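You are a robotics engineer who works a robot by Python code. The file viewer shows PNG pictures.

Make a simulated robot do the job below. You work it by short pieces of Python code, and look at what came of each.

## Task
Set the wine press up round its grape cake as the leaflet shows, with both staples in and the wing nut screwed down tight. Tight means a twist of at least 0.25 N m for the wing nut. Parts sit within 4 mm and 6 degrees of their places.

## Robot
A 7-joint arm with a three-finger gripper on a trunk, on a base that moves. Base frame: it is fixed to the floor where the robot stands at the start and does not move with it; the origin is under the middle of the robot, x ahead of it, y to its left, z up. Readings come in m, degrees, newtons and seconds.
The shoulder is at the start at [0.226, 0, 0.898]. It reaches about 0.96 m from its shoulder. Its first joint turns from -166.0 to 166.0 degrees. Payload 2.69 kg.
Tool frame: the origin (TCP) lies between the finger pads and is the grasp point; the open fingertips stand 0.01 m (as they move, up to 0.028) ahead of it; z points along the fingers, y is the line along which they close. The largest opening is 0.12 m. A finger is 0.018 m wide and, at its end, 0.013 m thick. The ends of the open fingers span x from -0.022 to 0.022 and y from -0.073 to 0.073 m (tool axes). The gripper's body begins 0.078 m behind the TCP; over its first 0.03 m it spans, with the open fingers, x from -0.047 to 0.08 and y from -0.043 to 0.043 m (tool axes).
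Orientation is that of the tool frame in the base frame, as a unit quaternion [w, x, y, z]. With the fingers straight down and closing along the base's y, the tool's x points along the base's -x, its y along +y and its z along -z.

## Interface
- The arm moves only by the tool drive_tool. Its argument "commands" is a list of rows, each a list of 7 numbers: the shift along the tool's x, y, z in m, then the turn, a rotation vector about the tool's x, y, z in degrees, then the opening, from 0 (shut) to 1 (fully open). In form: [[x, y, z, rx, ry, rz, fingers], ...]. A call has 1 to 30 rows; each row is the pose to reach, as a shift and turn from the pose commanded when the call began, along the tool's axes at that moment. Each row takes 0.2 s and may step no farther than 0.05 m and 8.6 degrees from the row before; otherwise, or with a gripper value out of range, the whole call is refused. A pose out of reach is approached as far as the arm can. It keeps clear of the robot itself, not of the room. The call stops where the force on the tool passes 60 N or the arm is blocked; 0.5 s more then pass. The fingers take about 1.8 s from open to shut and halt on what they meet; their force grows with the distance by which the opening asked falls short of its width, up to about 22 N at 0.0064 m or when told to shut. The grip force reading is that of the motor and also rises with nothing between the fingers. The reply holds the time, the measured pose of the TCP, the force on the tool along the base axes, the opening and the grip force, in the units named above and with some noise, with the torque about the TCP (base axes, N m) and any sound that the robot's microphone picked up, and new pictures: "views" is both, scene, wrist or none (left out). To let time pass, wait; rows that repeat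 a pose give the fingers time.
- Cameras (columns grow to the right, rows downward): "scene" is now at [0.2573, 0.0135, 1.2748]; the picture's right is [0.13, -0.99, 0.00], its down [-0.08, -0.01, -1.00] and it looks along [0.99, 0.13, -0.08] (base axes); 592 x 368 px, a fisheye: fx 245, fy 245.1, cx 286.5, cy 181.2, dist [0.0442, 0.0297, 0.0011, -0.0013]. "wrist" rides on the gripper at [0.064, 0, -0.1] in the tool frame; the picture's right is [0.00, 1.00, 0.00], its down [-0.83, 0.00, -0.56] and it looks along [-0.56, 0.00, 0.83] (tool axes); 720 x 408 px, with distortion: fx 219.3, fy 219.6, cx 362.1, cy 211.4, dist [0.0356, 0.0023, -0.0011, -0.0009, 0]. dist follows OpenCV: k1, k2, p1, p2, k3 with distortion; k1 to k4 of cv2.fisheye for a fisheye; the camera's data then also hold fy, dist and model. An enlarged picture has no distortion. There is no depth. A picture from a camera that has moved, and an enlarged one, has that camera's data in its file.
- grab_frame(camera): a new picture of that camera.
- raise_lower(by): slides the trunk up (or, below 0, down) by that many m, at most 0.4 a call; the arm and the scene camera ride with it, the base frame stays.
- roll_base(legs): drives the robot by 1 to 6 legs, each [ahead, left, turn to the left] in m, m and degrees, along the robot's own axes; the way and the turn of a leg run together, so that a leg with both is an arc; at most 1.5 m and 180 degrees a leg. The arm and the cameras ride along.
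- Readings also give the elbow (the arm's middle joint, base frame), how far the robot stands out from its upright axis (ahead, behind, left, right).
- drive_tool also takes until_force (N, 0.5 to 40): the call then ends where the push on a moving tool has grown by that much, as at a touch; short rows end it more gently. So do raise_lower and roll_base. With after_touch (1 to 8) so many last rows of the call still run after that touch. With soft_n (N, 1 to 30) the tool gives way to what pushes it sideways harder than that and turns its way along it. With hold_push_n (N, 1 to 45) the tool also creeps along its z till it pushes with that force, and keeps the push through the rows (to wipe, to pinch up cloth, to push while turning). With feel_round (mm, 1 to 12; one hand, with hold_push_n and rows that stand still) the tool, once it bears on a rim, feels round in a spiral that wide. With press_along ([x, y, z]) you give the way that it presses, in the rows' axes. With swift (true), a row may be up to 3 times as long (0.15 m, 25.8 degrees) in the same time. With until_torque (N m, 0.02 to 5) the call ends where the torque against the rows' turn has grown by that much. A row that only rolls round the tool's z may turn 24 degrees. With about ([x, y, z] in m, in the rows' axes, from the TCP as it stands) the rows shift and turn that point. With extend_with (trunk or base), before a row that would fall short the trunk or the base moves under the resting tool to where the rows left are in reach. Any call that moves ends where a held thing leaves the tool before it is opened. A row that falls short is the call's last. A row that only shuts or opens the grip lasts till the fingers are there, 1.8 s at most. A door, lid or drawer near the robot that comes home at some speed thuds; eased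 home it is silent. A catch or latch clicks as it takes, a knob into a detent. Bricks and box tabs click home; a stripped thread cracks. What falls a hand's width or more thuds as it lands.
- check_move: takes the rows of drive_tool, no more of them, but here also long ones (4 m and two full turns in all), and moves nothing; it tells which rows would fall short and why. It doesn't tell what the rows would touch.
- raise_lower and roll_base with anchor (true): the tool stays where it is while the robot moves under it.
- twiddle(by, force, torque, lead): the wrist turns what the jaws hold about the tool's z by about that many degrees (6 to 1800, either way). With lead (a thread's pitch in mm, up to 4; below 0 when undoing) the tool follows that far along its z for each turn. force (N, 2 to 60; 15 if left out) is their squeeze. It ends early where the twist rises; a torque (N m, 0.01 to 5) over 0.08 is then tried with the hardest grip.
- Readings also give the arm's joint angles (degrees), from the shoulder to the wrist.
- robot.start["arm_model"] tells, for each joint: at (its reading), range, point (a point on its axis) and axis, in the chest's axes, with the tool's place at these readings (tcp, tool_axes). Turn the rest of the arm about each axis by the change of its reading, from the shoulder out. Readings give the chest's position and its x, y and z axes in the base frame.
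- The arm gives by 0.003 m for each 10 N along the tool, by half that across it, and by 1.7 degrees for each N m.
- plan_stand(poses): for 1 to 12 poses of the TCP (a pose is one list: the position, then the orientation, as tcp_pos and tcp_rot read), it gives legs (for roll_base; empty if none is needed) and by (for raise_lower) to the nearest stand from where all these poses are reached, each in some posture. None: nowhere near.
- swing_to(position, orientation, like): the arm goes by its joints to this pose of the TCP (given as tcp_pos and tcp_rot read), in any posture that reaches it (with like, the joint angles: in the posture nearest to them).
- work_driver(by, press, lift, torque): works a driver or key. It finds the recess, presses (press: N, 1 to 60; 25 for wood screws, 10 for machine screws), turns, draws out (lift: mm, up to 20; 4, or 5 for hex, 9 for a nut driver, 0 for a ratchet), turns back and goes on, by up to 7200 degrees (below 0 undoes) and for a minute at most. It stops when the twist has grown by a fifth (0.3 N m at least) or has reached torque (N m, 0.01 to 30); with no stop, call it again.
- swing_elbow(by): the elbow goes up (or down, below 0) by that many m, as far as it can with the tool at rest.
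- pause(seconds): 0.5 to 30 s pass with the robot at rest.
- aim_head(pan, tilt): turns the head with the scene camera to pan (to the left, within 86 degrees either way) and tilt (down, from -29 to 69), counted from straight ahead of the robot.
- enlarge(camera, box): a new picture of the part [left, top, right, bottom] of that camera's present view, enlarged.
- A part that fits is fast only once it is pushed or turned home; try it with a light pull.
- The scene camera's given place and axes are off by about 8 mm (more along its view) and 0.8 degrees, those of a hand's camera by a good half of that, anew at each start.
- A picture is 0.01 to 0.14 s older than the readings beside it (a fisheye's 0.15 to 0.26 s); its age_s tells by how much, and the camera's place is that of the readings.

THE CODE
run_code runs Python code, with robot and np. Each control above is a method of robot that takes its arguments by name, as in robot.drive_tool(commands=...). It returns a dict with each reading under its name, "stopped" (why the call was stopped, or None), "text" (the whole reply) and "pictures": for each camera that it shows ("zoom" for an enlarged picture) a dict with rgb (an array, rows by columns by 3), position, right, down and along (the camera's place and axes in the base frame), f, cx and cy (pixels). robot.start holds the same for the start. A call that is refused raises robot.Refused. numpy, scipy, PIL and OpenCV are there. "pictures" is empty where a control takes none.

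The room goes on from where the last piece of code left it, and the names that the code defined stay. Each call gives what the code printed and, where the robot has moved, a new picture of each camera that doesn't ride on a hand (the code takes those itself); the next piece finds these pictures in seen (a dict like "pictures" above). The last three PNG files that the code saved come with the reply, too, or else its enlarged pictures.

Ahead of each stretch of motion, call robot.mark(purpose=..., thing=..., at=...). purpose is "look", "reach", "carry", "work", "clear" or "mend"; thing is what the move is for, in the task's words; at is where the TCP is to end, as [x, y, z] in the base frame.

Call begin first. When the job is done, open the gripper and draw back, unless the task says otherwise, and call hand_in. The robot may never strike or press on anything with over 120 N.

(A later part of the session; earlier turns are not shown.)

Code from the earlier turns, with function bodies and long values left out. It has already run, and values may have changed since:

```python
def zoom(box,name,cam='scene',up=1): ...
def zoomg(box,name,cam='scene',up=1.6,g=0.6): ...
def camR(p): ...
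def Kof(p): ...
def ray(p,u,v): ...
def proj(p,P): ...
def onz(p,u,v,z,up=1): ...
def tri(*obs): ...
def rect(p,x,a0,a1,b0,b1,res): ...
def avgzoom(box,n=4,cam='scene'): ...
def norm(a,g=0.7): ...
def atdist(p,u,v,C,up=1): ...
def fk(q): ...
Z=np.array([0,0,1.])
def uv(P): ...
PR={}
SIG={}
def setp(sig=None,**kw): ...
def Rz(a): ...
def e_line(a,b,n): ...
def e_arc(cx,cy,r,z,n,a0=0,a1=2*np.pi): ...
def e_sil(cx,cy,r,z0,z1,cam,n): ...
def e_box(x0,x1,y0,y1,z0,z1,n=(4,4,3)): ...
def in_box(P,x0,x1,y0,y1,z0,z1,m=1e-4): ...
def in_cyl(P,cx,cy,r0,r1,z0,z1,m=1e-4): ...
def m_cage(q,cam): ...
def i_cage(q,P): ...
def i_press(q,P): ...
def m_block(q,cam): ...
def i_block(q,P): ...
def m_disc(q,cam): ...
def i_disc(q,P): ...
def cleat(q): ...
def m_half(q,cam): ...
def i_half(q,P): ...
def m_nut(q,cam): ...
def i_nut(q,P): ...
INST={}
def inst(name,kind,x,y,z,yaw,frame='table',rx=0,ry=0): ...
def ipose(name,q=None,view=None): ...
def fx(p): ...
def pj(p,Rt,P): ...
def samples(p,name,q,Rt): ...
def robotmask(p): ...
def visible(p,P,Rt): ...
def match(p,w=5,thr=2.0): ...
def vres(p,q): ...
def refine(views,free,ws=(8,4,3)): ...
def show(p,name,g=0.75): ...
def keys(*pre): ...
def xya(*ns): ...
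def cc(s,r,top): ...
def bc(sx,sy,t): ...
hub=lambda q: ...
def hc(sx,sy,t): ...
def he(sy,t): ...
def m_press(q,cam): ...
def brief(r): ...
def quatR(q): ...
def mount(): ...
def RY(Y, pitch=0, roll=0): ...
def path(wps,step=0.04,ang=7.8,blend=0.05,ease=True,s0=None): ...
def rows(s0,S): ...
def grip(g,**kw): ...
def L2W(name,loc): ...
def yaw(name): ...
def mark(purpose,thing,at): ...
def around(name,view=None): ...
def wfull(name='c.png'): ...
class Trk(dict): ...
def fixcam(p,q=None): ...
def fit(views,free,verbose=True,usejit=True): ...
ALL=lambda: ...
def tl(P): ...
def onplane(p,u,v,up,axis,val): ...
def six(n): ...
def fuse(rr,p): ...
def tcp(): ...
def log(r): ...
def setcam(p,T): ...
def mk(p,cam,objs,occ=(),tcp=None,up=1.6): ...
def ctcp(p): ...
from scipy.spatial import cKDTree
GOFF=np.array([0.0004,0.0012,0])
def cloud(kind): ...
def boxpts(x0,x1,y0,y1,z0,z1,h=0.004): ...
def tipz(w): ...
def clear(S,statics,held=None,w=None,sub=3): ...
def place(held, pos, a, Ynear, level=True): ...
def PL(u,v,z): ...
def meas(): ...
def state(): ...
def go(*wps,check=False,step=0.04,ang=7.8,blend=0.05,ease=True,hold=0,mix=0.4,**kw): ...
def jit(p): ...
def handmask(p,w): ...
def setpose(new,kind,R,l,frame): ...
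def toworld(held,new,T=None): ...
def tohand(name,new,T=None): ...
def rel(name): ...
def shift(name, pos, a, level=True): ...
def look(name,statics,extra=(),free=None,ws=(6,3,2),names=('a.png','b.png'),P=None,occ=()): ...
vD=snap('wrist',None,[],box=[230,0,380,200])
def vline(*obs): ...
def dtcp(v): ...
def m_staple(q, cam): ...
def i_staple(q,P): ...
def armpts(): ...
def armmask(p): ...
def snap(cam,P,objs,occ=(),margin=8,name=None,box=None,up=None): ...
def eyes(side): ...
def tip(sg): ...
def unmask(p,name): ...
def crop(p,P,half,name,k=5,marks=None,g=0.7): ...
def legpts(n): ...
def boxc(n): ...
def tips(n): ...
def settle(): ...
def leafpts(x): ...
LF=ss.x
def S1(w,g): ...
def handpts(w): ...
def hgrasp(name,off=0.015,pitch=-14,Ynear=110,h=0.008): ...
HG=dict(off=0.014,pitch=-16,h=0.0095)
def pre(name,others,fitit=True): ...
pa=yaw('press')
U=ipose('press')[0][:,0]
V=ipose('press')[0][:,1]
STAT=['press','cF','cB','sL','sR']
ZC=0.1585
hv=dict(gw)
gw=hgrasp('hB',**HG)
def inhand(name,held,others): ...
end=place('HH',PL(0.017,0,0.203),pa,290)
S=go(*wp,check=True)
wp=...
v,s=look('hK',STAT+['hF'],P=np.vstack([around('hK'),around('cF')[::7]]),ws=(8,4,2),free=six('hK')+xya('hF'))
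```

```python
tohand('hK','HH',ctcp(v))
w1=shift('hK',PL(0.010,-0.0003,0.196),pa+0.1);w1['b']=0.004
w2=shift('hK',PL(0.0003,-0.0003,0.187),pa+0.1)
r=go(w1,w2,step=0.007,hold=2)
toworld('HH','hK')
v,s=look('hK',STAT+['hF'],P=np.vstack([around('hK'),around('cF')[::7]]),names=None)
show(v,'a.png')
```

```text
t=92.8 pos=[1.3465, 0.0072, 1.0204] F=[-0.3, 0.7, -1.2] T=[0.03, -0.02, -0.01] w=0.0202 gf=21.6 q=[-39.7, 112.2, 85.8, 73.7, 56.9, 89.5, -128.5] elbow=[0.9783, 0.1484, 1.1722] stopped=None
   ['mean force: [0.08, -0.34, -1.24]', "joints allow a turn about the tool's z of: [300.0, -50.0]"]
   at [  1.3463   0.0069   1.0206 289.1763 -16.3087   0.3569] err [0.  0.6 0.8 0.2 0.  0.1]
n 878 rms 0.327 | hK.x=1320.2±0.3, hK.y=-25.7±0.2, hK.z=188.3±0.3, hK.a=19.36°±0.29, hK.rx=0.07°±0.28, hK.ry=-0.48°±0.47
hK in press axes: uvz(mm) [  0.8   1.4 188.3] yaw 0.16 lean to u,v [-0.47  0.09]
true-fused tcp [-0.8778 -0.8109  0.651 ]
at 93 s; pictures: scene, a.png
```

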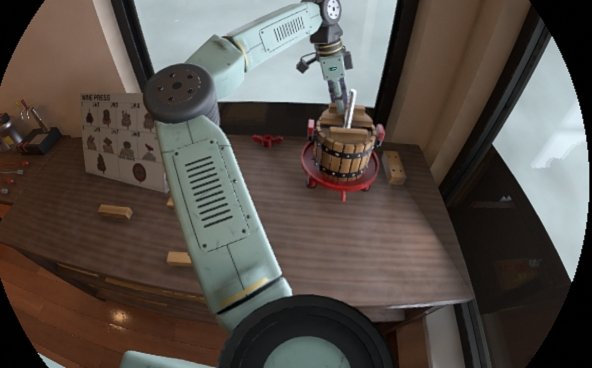

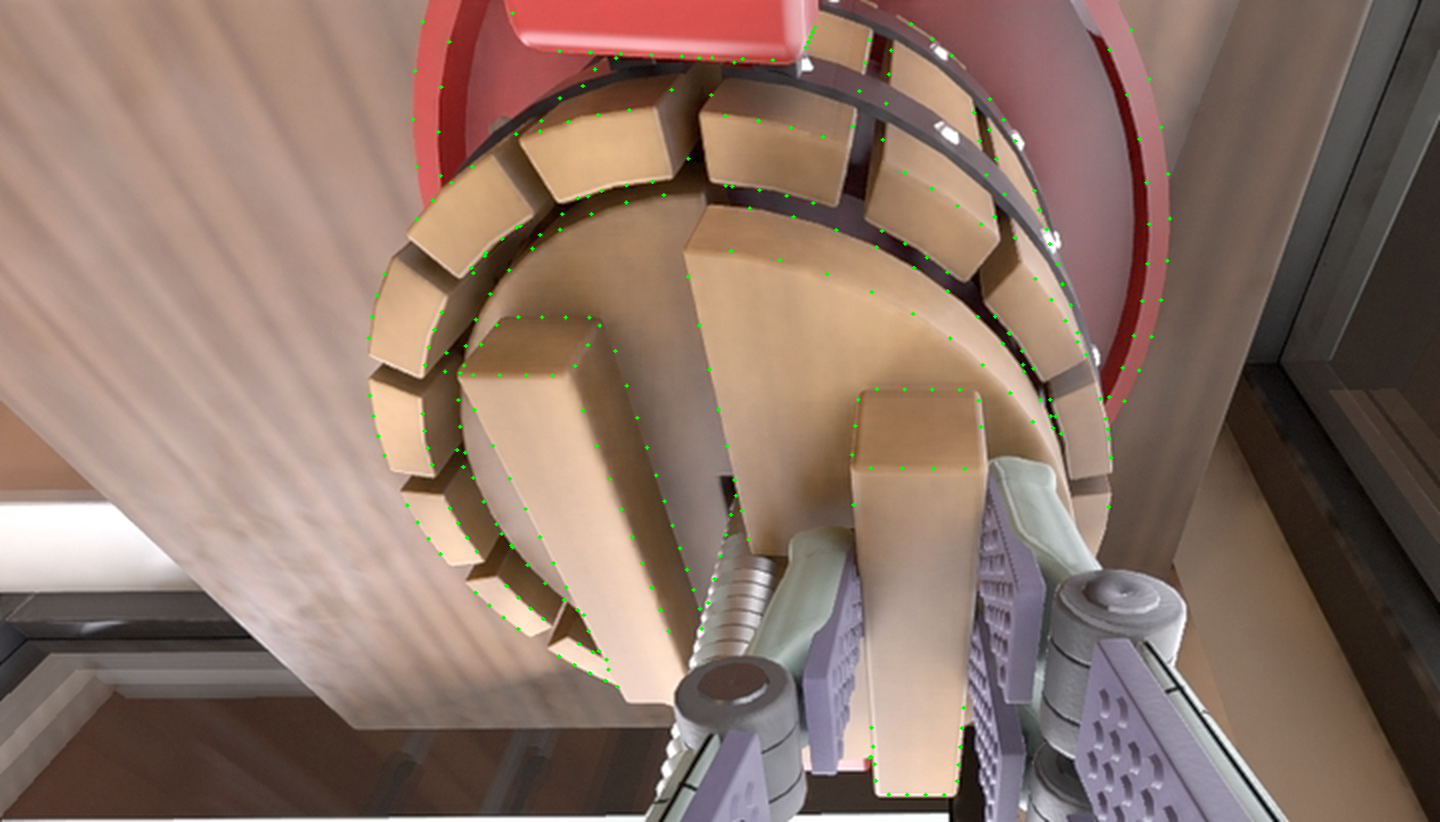

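```python
tohand('hK','HH',ctcp(v))
r=go(dict(d=-V*0.0012-U*0.0006-Z*0.004,b=0.001),dict(d=-Z*0.0275),step=0.004,hold=2,until_force=4)
toworld('HH','hK')
v,s=look('hK',STAT+['hF'],P=np.vstack([around('hK'),around('cF')[::7]]))
```

```text
t=95.5 pos=[1.3463, 0.0051, 0.9893] F=[-0.2, -0.7, 0.1] T=[0.08, 0.08, 0.01] w=0.0202 gf=21.9 q=[-40.3, 110.3, 87.3, 76.4, 58.3, 86.7, -129.1] elbow=[0.9763, 0.1554, 1.1608] stopped=stopped in row 11: the force on the tool changed by as much as was asked; the commanded pose now lies on the row's line, as far along as the tool got
   ["joints allow a turn about the tool's z of: [300.0, -50.0]", "stopped in row 11: the force on the tool changed by as much as was asked; the commanded pose now lies on the row's line, as far along as the tool got"]
   at [  1.3466   0.005    0.991  289.1971 -16.284    0.274 ] err [ 0.5 -0.2  2.4  0.1  0.  -0. ]
n 832 rms 0.318 | hK.x=1320.7±0.4, hK.y=-26.8±0.2, hK.z=158.7±0.4, hK.a=19.25°±0.30, hK.rx=-0.08°±0.37, hK.ry=-0.02°±0.59
hK in press axes: uvz(mm) [  0.9   0.1 158.7] yaw 0.05 lean to u,v [0.01 0.08]
true-fused tcp [-0.4871 -0.4142  0.055 ]
at 96 s; pictures: scene, a.png, b.png
```

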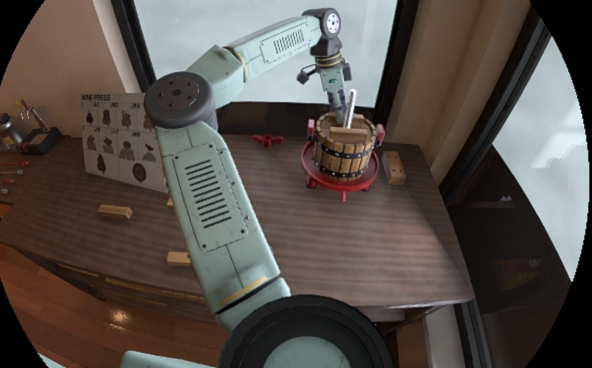

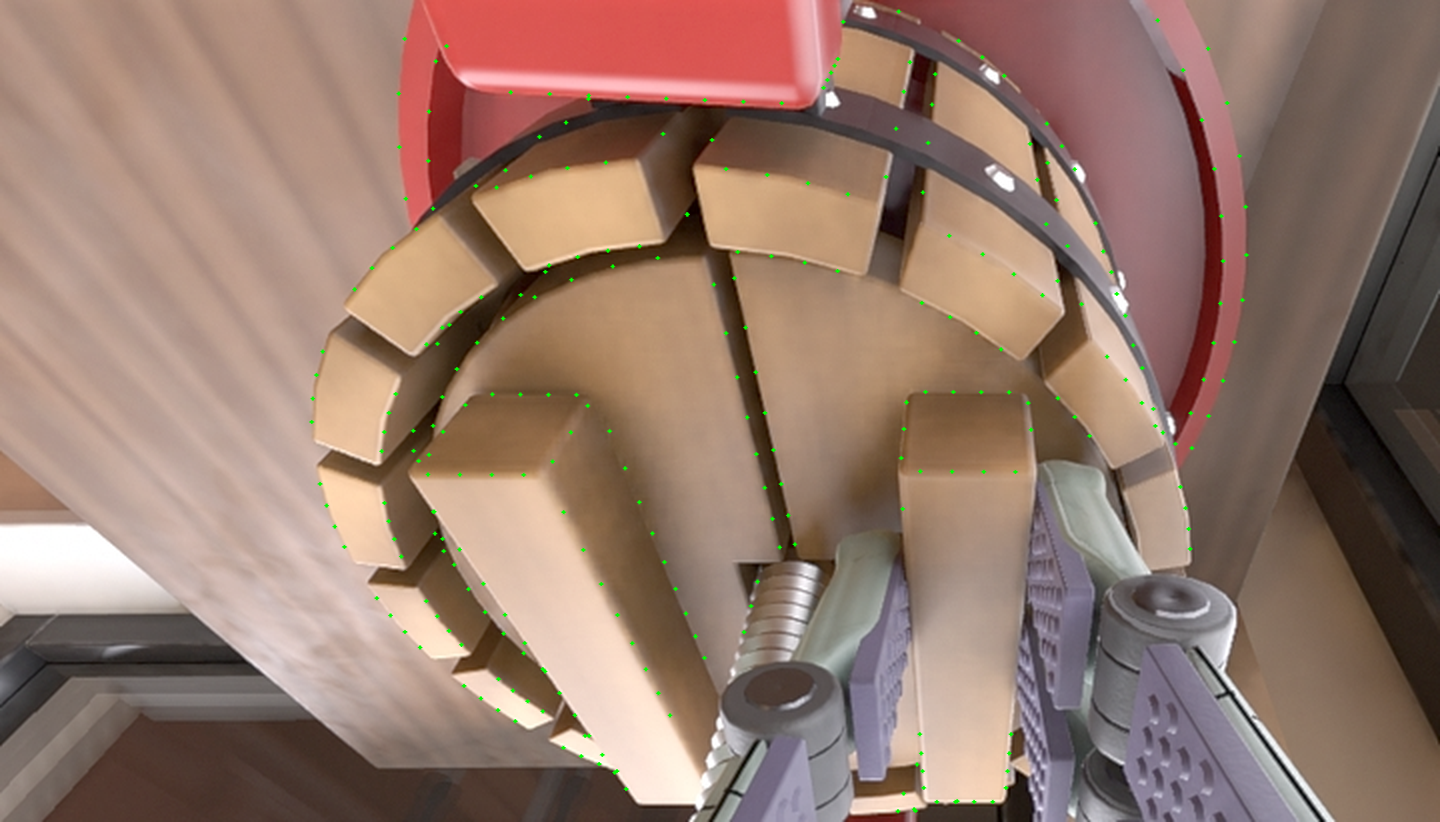

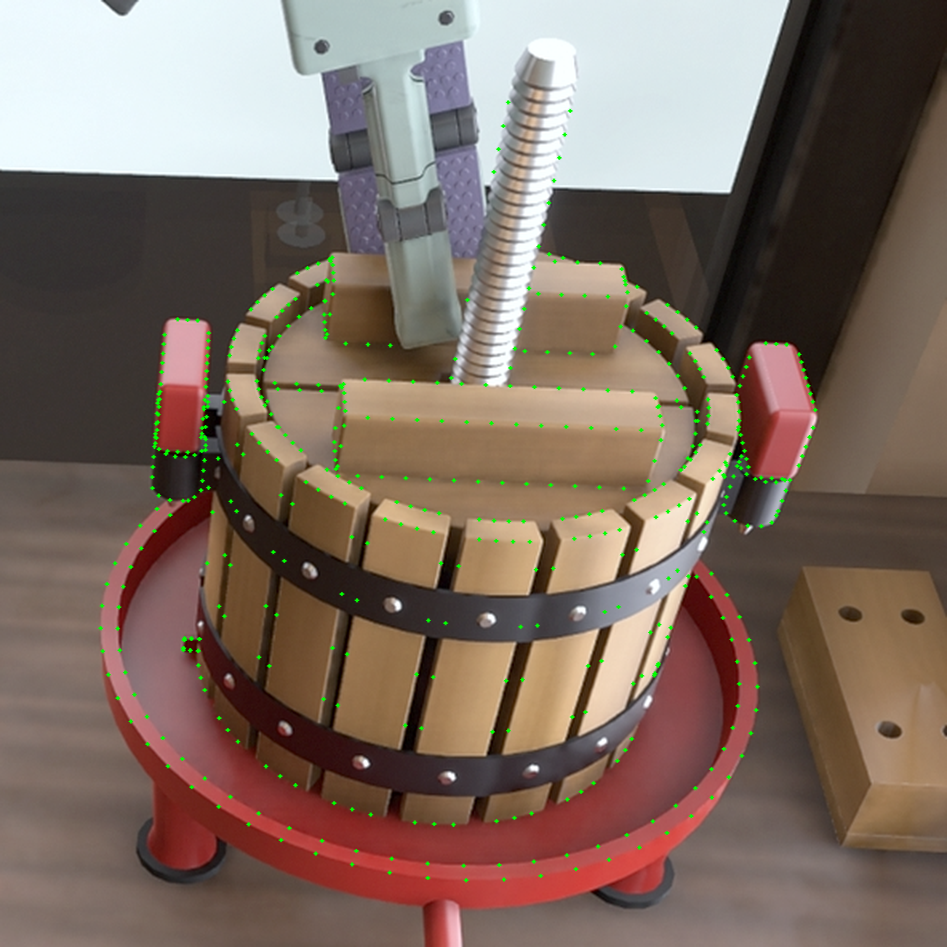

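```python
setp(**{'hK.rx':0,'hK.ry':0,'hK.z':ZC});vhk,shk=v,s
o,a,b,_=leafpts(LF);A_,B_=np.meshgrid(np.arange(LF[4],0,-0.003),np.arange(0,LF[5]+0.001,0.002));LC=(o+A_[...,None]*a+B_[...,None]*b).reshape(-1,3)
nn=np.array([np.cos(LF[2]),np.sin(LF[2]),0]);LC=np.vstack([LC,LC+nn*0.004]);A_,B_=np.meshgrid(np.arange(LF[4],0,-0.003),np.arange(0,0.2,0.003));LC=np.vstack([LC,(o+A_[...,None]*a+B_[...,None]*nn).reshape(-1,3)]);LT_=cKDTree(LC)
print('plate corner seen',onz(fx(vD),227,33,PR['zt']+0.003),onz(fx(vD),261,407,PR['zt']+0.003),'model',o+a*LF[4]+nn*0.2,o+a*LF[4])
def leafclear(S,w=None):
    o=[]
    for s_ in S:
        Rt=RY(*s_[3:6]);d1=LT_.query(handpts(w or s_[6]*0.12)@Rt.T+s_[:3])[0].min();d2=LT_.query(s_[:3]-Rt[:,2]*0.235)[0]-0.065;d3=LT_.query(s_[:3]-Rt[:,2]*np.linspace(0.15,0.22,6)[:,None])[0].min()-0.042
        o.append([int(1e3*x) for x in (d1,d3,d2)])
    return o
def bgrasp(name,Ynear,off=0.024,pitch=0,h=None):
    # off>0: toward the camera's side of the hand
    Y=yaw(name);Y+=180*np.round((Ynear-Y)/180);R=RY(Y,pitch);h=h or 0.005+0.022*abs(np.sin(np.radians(pitch)))
    tipc=L2W(name,[0,0,h])-off*np.array([np.cos(np.radians(Y)),np.sin(np.radians(Y)),0])
    return dict(p=tipc-R@(GOFF+[0,0,0.0277]),Y=Y,pitch=pitch,roll=0)
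Z1=ZC+PR['h_t']+PR['h_ch'];BO=0.0312
def target(name,u,v_,z,a): P_=PL(u,v_,0);inst(name,'block',P_[0],P_[1],z,a)
target('k1',0,-BO,Z1,pa)
for off,pt in ((-0.024,0),(-0.022,10),(-0.026,15),(-0.022,20),(-0.03,20),(-0.03,25)):
    g_=bgrasp('bD',200,off,pt);u_=dict(g_);u_['p']=g_['p']+Z*0.025
    print(off,pt,leafclear([S1(g_,0.35),S1(u_,0.35)]));clear(np.array([S1(bgrasp('k1',200,off,pt),0.29)]*2),['press','hF'])
```

```text
plate corner seen [1.2187 0.4645 0.7848] [1.0334 0.4319 0.7848] model [1.2271 0.4658 0.7863] [1.0302 0.4306 0.7863]
-0.024 0 [[12, 5, -18], [9, 4, -10]]
press hand [5, 5]
hF hand [5, 5]
-0.022 10 [[12, 10, -1], [9, 9, 6]]
press hand [5, 5]
hF hand [6, 6]
-0.026 15 [[12, 12, 15], [9, 13, 24]]
press hand [9, 9]
hF hand [6, 6]
-0.022 20 [[11, 14, 26], [10, 16, 36]]
press hand [5, 5]
hF hand [6, 6]
-0.03 20 [[11, 16, 32], [11, 20, 42]]
press hand [13, 13]
hF hand [8, 8]
-0.03 25 [[13, 21, 46], [12, 26, 56]]
press hand [13, 13]
hF hand [8, 8]
at 96 s; pictures: none, as the robot has not moved
```

```python
mark('clear','second half board',state()[:3]+Z*0.03)
r=grip(0.205)
r=go(dict(d=Z*0.024),step=0.012,ease=False)
BG=dict(Ynear=200,off=-0.025,pitch=20,h=0.0115)
gw=bgrasp('bD',**BG);hv=dict(gw);hv['p']=gw['p']+Z*0.028-V*0.003;hv['g']=0.36
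wp=[dict(d=Z*0.022+U*0.008+V*0.018,b=0.015),dict(p=PL(0.03,0.17,0.25),Y=255,pitch=-2,roll=0,b=0.08),dict(p=gw['p']-V*0.065+Z*0.06,Y=gw['Y']+1,pitch=20,roll=0,g=0.36,b=0.03),hv]
S=go(*wp,check=True);clear(S,['press','cB','sL','hK','bD']);print(leafclear(S[-8:]))
```

```text
t=96.2 pos=[1.3463, 0.0052, 0.9894] F=[0.2, 0.5, -0.2] T=[0.02, 0.0, 0.01] w=0.025 gf=0.0 q=[-40.3, 110.3, 87.3, 76.4, 58.3, 86.7, -129.1] elbow=[0.9763, 0.1554, 1.1608] stopped=None
   ['mean force: [0.3, -0.1, 0.25]', "joints allow a turn about the tool's z of: [300.0, -50.0]"]
t=97.2 pos=[1.3467, 0.005, 1.015] F=[-0.3, 0.3, -0.3] T=[0.02, -0.01, -0.01] w=0.0246 gf=0.1 q=[-39.6, 112.0, 86.3, 74.1, 57.1, 88.9, -128.7] elbow=[0.9776, 0.1486, 1.1702] stopped=None
   ["joints allow a turn about the tool's z of: [300.0, -50.0]"]
   at [  1.3472   0.0053   1.0152 289.1977 -16.2024   0.2758] err [ 0.6  0.3  0.2  0.   0.1 -0. ]
17 every row is in reach
press hand [5, 15, 44, 50, 50, 50, 50, 50, 50, 50, 50, 50, 50, 50, 50, 50, 50, 50]
cB hand [18, 32, 43, 45, 48, 50, 50, 50, 50, 50, 50, 50, 50, 50, 50, 50, 50, 50]
sL hand [50, 48, 38, 38, 40, 42, 48, 50, 50, 50, 50, 50, 50, 50, 50, 50, 50, 50]
hK hand [6, 20, 32, 36, 47, 50, 50, 50, 50, 50, 50, 50, 50, 50, 50, 50, 50, 50]
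bD hand [50, 50, 50, 50, 50, 50, 50, 50, 50, 50, 50, 50, 50, 50, 37, 23, 16, 15]
[[172, 205, 222], [152, 176, 190], [131, 146, 158], [105, 117, 126], [76, 86, 94], [44, 52, 65], [23, 30, 48], [13, 20, 40]]
at 97 s; pictures: scene
```

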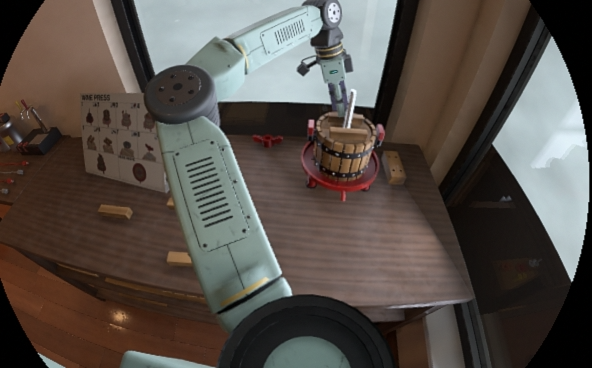

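```python
mark('reach','first block',gw['p'])
r=go(*wp,hold=1)
v=pre('bD',['bC','bB','bA'])
s=snap('scene',np.vstack([around('cF'),around('press')]),['hF','hK']+STAT,margin=6)
refine([s,vhk],xya('hF','hK'),ws=(4,2));rel('hF');rel('hK');show(s,'b.png')
sx=snap('scene',None,[],box=[130,50,250,185],name='c.png')
```

```text
t=101.0 pos=[1.1793, 0.4048, 0.8447] F=[0.5, 0.6, 0.1] T=[-0.04, 0.03, 0.01] w=0.0422 gf=0.0 q=[-77.9, 93.2, 89.0, 80.2, 88.3, 71.3, -4.4] elbow=[0.7683, 0.2453, 1.0539] stopped=None
   ["joints allow a turn about the tool's z of: [170.0, -170.0]"]
   at [  1.1808   0.4053   0.8454 200.247   20.1995   0.2232] err [-1.6 -0.4 -1.8  0.2  0.2  0.2]
n 38 rms 0.344 | 
true-fused tcp [ 0.6329  0.1123 -1.3267] [ 0.0023 -0.0135 -0.0011]
n 873 rms 0.315 | hF.x=1320.4±0.1, hF.y=-28.1±0.2, hF.a=-160.80°±0.24, hK.x=1320.7±0.2, hK.y=-26.9±0.2, hK.a=19.28°±0.24
hF in press axes: uvz(mm) [  0.2  -1.  158.5] yaw -180.0 lean to u,v [0. 0.]
hK in press axes: uvz(mm) [  0.9   0.  158.5] yaw 0.08 lean to u,v [0. 0.]
at 101 s; pictures: scene, a.png, b.png, c.png
```

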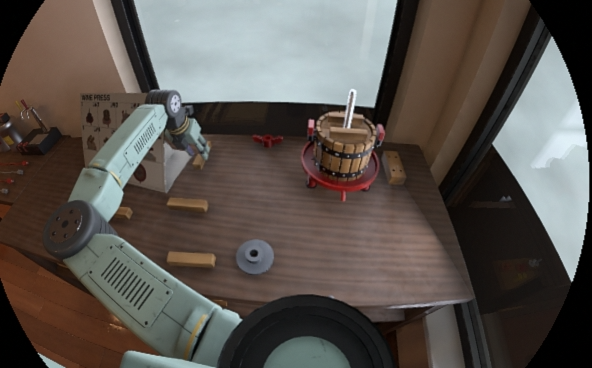

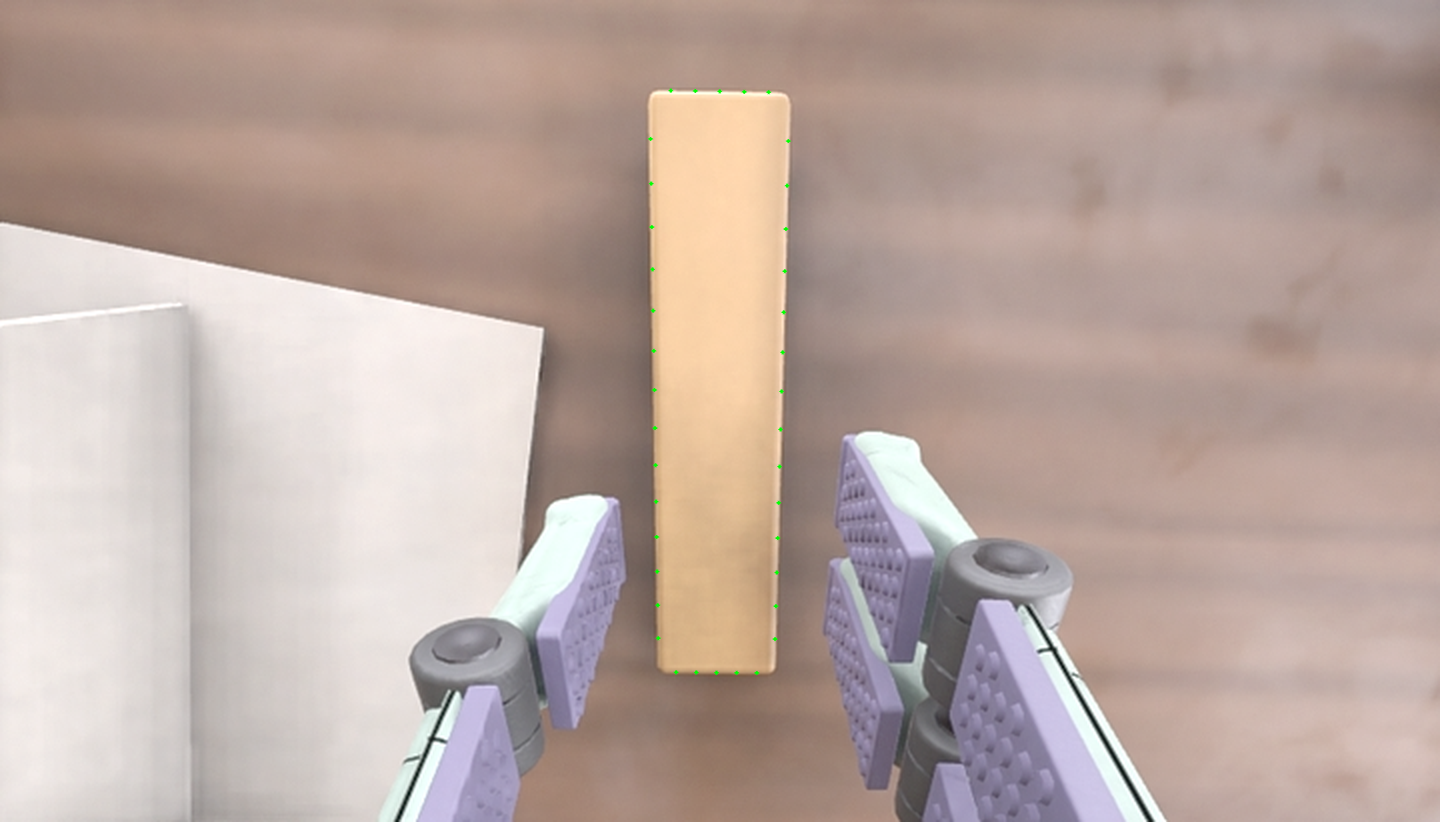

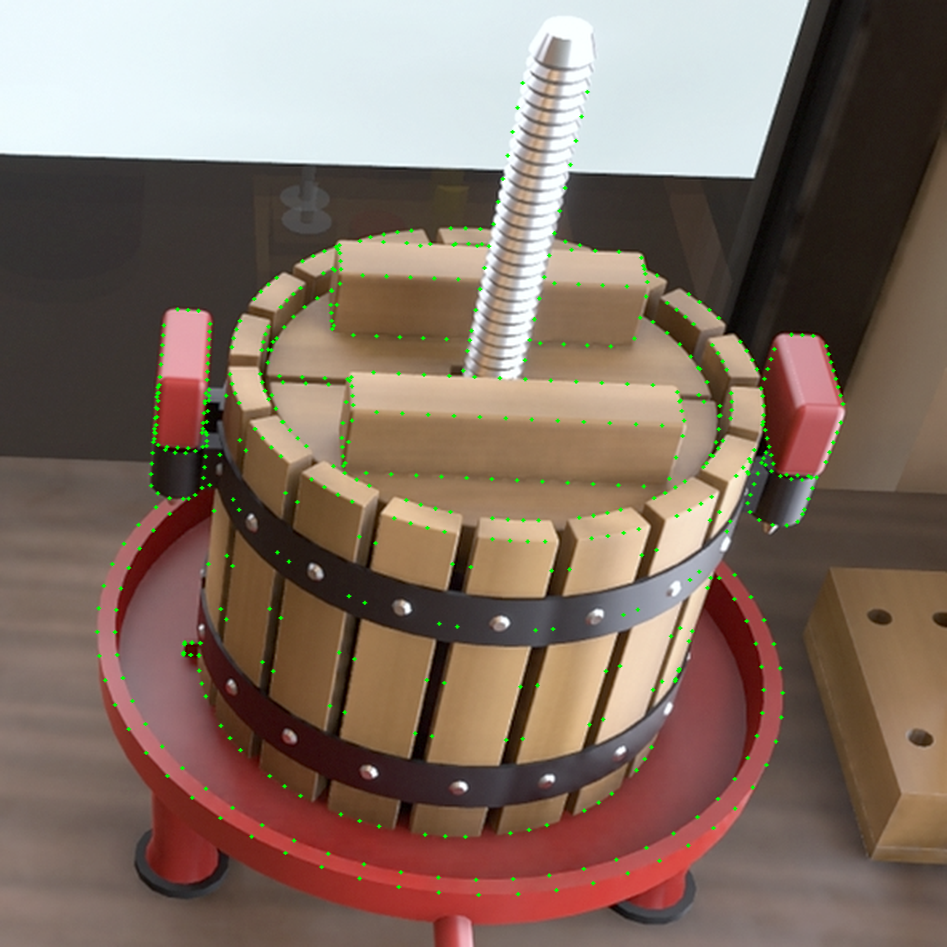

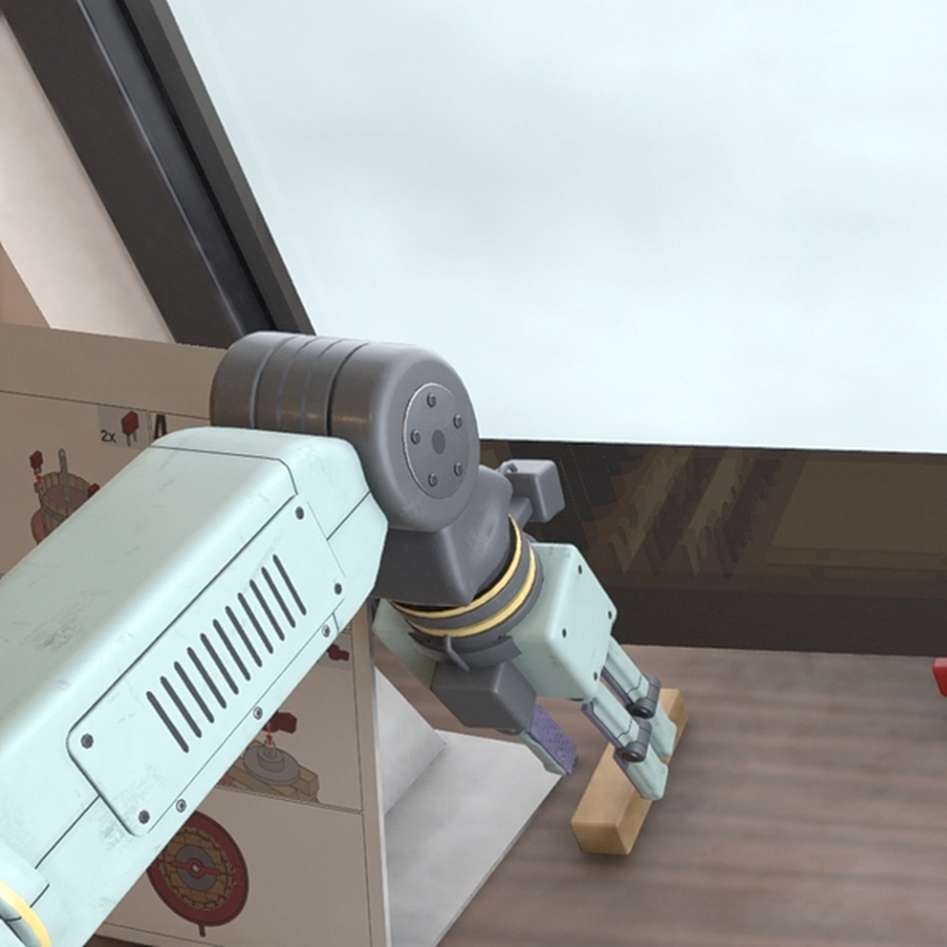

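```python
gw=bgrasp('bD',**BG);gw['p']=gw['p']-dtcp(v)*0.7;gw['g']=0.34
r=go(gw,step=0.005,until_force=4)
assert not r['stopped']
r=grip(0)
v=inhand('bD','HB',[])
def blockyaw(held,Yh):
    # yaw of the held block when the hand's yaw is Yh
    R_,t_=ipose(held,PR,{'tcp':tcp()});a=np.degrees(np.arctan2(R_[1,0],R_[0,0]));return Yh+180*np.round((a-state()[3])/180)
ka=blockyaw('HB',pa+180)
end=place('HB',PL(0,-BO-0.003,Z1+0.012),ka,200)
wp=[dict(d=Z*0.028-V*0.012,b=0.015),dict(p=PL(-0.10,0.27,0.235),b=0.08),dict(place('HB',PL(-0.125,0.02,Z1+0.03),ka,200),b=0.05),dict(place('HB',PL(-0.07,-BO-0.016,Z1+0.024),ka,200),b=0.03),end]
S=go(*wp,check=True);clear(S,STAT+['hF','hK'],'HB',0.028,sub=2);print(leafclear(S[:5],0.028))
```

```text
t=102.9 pos=[1.1807, 0.4096, 0.8191] F=[0.4, 0.2, -0.1] T=[0.01, 0.0, 0.0] w=0.0422 gf=0.1 q=[-77.6, 91.4, 90.6, 79.6, 89.9, 69.4, -4.2] elbow=[0.7711, 0.2455, 1.0418] stopped=None
   ["joints allow a turn about the tool's z of: [170.0, -170.0]"]
   at [  1.1816   0.4091   0.8204 200.2541  20.1957   0.0658] err [0.7 0.7 0.2 0.3 0.2 0.1]
t=104.3 pos=[1.1808, 0.4094, 0.8191] F=[-0.1, 0.3, 0.2] T=[-0.01, 0.01, 0.02] w=0.0282 gf=22.1 q=[-77.6, 91.3, 90.6, 79.6, 89.8, 69.5, -3.8] elbow=[0.7711, 0.2455, 1.0418] stopped=None
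   ['mean force: [-0.04, 0.02, 0.14]', "joints allow a turn about the tool's z of: [170.0, -170.0]"]
n 26 rms 0.344 | 
[ 0.6937 -0.4411 -0.7192]
tip centre in part axes [-24.385   -0.6479  11.9228]
19 every row is in reach
press hand [50, 50, 50, 50, 50, 50, 50, 50, 50, 50, 50, 50, 50, 50, 50, 50, 50, 33, 15, 9]
press held [50, 50, 50, 50, 50, 50, 50, 50, 50, 50, 50, 50, 50, 50, 42, 22, 18, 18, 14, 13]
cF hand [50, 50, 50, 50, 50, 50, 50, 50, 50, 50, 50, 50, 50, 50, 50, 50, 45, 36, 32, 31]
cF held [50, 50, 50, 50, 50, 50, 50, 50, 50, 50, 50, 50, 39, 40, 43, 41, 37, 32, 29, 28]
cB hand [50, 50, 50, 50, 50, 50, 50, 50, 50, 50, 50, 50, 50, 50, 50, 50, 50, 50, 49, 47]
cB held [50, 50, 50, 50, 50, 50, 50, 50, 50, 50, 50, 50, 50, 50, 50, 50, 42, 34, 29, 28]
sL held [50, 50, 50, 50, 50, 50, 50, 50, 50, 50, 50, 40, 42, 50, 50, 50, 50, 50, 50, 50]
sR hand [50, 50, 50, 50, 50, 50, 50, 50, 50, 50, 50, 50, 50, 50, 50, 50, 50, 50, 45, 43]
sR held [50, 50, 50, 50, 50, 50, 50, 50, 50, 50, 50, 50, 50, 50, 50, 50, 48, 45, 46, 47]
hF hand [50, 50, 50, 50, 50, 50, 50, 50, 50, 50, 50, 50, 50, 50, 50, 50, 44, 28, 19, 16]
hF held [50, 50, 50, 50, 50, 50, 50, 50, 50, 50, 50, 50, 39, 30, 29, 27, 22, 17, 14, 13]
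hK hand [50, 50, 50, 50, 50, 50, 50, 50, 50, 50, 50, 50, 50, 50, 50, 50, 50, 50, 49, 44]
hK held [50, 50, 50, 50, 50, 50, 50, 50, 50, 50, 50, 50, 50, 50, 50, 50, 33, 17, 14, 13]
[[11, 15, 28], [18, 24, 40], [42, 55, 73], [68, 90, 110], [98, 126, 147]]
at 104 s; pictures: scene, a.png
```

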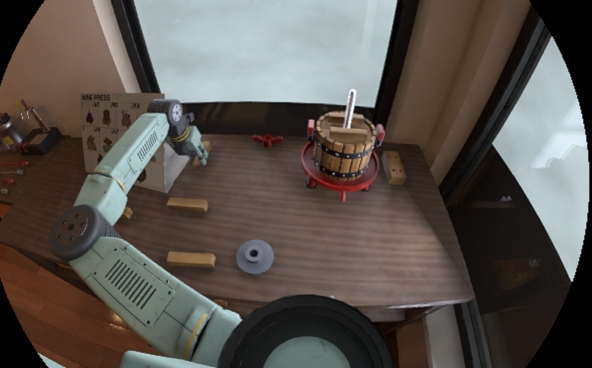

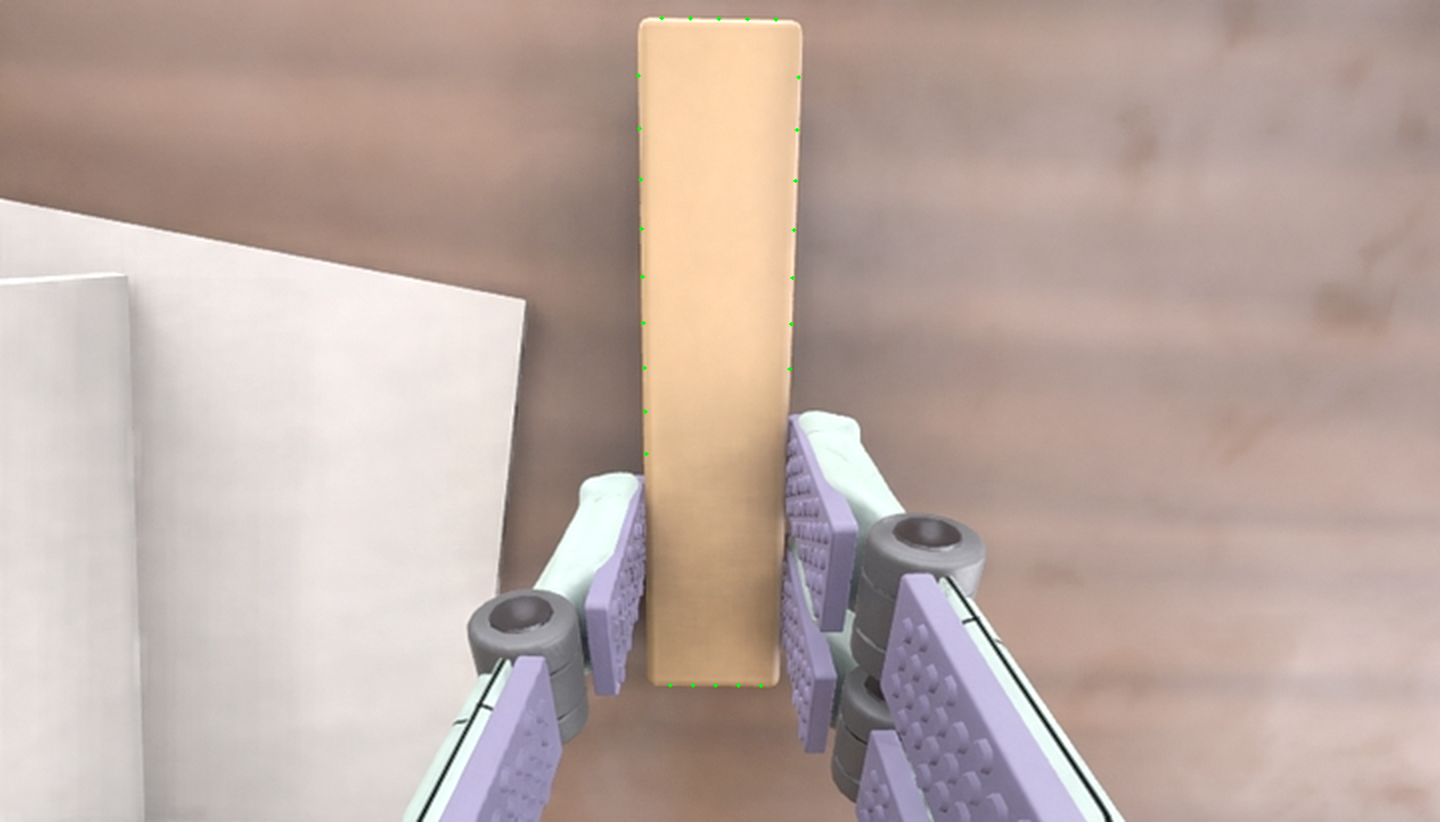

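```python
mark('carry','first block',place('HB',PL(0,-BO,Z1),ka,200)['p'])
r=go(*wp,hold=2)
toworld('HB','k1');STAT=['press','cF','cB','sL','sR','hF','hK']
v,s=look('k1',STAT,P=np.vstack([around('k1'),around('cF')[::7],around('cB')[::7]]),ws=(8,4,2))
```

```text
t=108.6 pos=[1.2963, -0.0722, 1.0283] F=[0.0, 0.1, -0.8] T=[-0.01, 0.05, 0.0] w=0.0282 gf=21.7 q=[-40.8, 110.6, 72.8, 104.2, 84.1, 92.9, -67.1] elbow=[0.9722, 0.1564, 1.1703] stopped=None
   ['mean force: [0.17, -0.05, -0.86]', "joints allow a turn about the tool's z of: [240.0, -100.0]"]
   at [  1.2964  -0.0722   1.029  198.8805  20.0263   0.152 ] err [-2.3 -2.   0.5 -0.2 -0.2  0.1]
n 829 rms 0.312 | k1.x=1328.7±0.3, k1.y=-61.3±0.5, k1.z=209.9±0.4, k1.a=18.28°±0.30, k1.rx=-0.68°±1.52, k1.ry=-0.37°±0.64
k1 in press axes: uvz(mm) [ -2.9 -35.  209.9] yaw -0.92 lean to u,v [-0.13  0.77]
true-fused tcp [-0.0507  0.6811  0.1652]
at 109 s; pictures: scene, a.png, b.png
```

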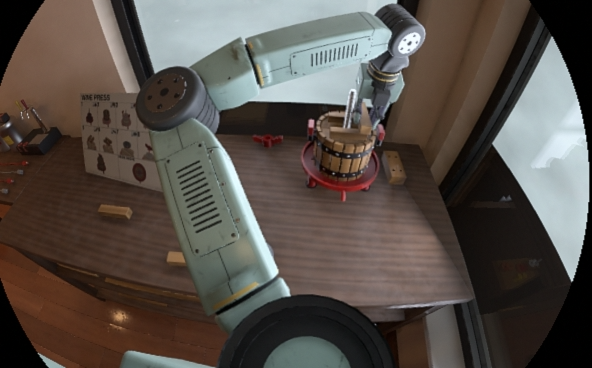

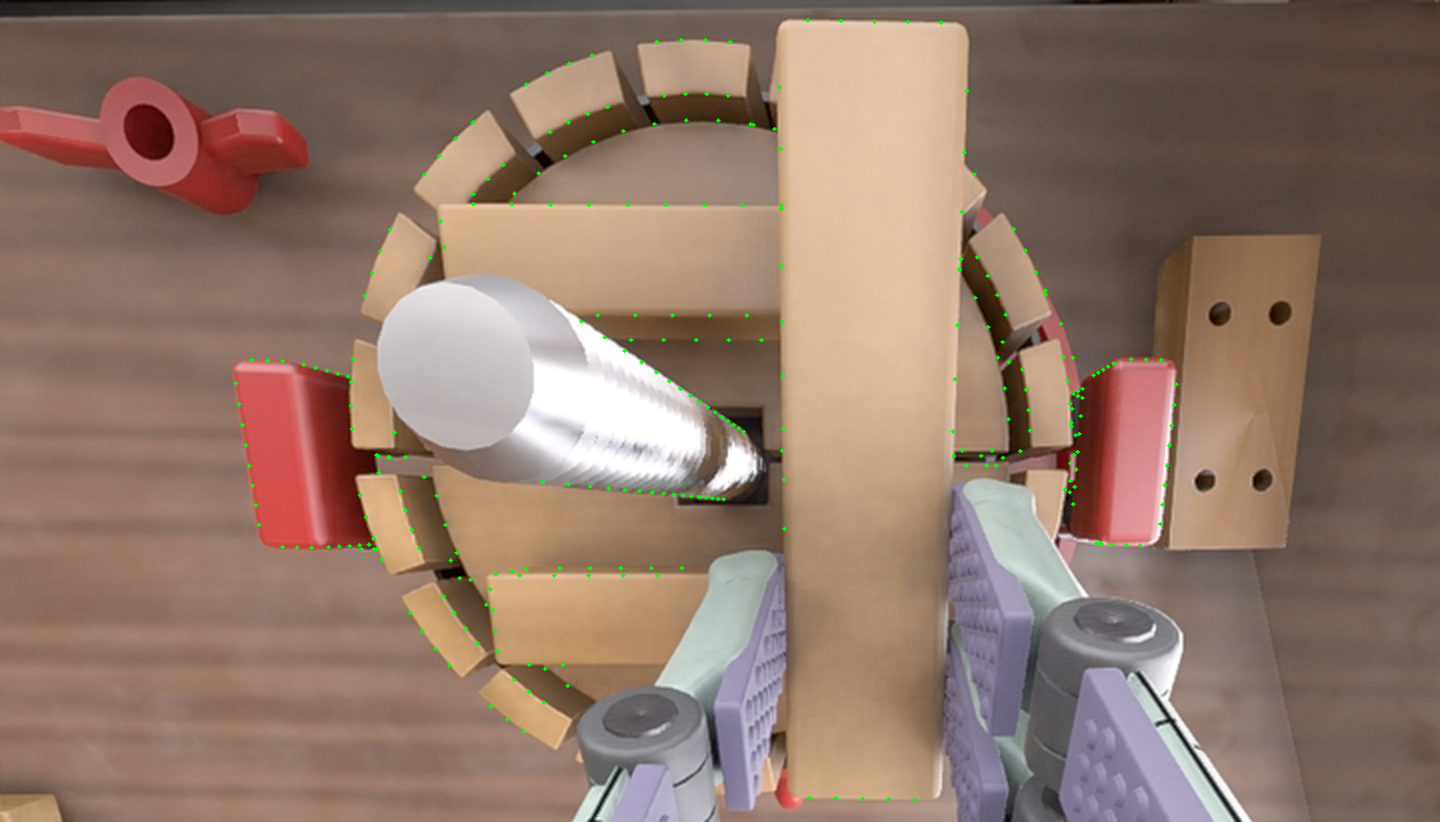

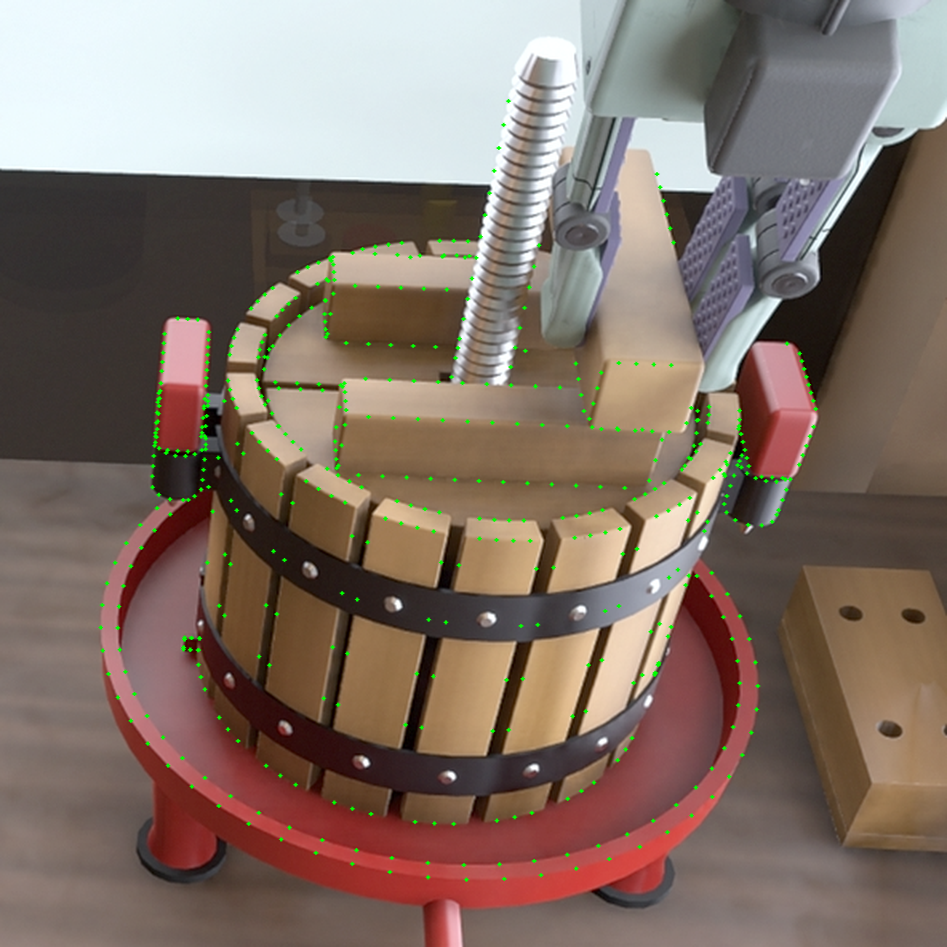

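```python
vtop=v
def tight(n,d=0.4): SIG[n+'.rx']=SIG[n+'.ry']=np.radians(d)
tight('k1');fit([v,s],six('k1'));rel('k1')
def setdown(name,held,pos,a,v,gain=0.85):
    tohand(name,held,ctcp(v));s0=state()
    w1=shift(name,np.array(pos)+Z*0.004,a,level=False);w1['p'][:2]=s0[:2]+gain*(w1['p'][:2]-s0[:2]);w1['b']=0.002
    r=go(w1,dict(d=-Z*0.0065),step=0.003,ease=False,hold=2,until_force=3.5)
    toworld(held,name);tight(name)
    return look(name,STAT,P=np.vstack([around(name),around('cF')[::7],around('cB')[::7]]))
v,s=setdown('k1','HB',PL(0,-BO,Z1),ka,v)
```

```text
n 829 rms 0.313 | k1.x=1328.7±0.2, k1.y=-61.1±0.2, k1.z=209.9±0.4, k1.a=18.34°±0.24, k1.rx=-0.10°±0.38, k1.ry=0.02°±0.31
k1 in press axes: uvz(mm) [ -2.9 -34.8 209.9] yaw -0.86 lean to u,v [0.05 0.09]
t=110.5 pos=[1.2978, -0.0662, 1.0169] F=[0.6, 1.4, 1.1] T=[0.01, 0.04, -0.01] w=0.0282 gf=21.7 q=[-41.1, 110.0, 74.0, 104.8, 85.3, 91.9, -68.0] elbow=[0.9709, 0.1575, 1.1634] stopped=stopped in row 7: the force on the tool changed by as much as was asked; the commanded pose now lies on the row's line, as far along as the tool got
   ["joints allow a turn about the tool's z of: [240.0, -100.0]", "stopped in row 7: the force on the tool changed by as much as was asked; the commanded pose now lies on the row's line, as far along as the tool got"]
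   at [  1.299   -0.0672   1.018  199.7511  20.2809   0.0869] err [-0.2  0.5  4.4 -0.1  0.2 -0. ]
n 806 rms 0.306 | k1.x=1330.7±0.2, k1.y=-55.5±0.2, k1.z=198.8±0.4, k1.a=19.58°±0.29, k1.rx=0.13°±0.38, k1.ry=-0.31°±0.30
k1 in press axes: uvz(mm) [  0.9 -30.2 198.8] yaw 0.38 lean to u,v [-0.33 -0.02]
true-fused tcp [-0.5361  0.6362 -0.1185]
at 110 s; pictures: scene, a.png, b.png
```

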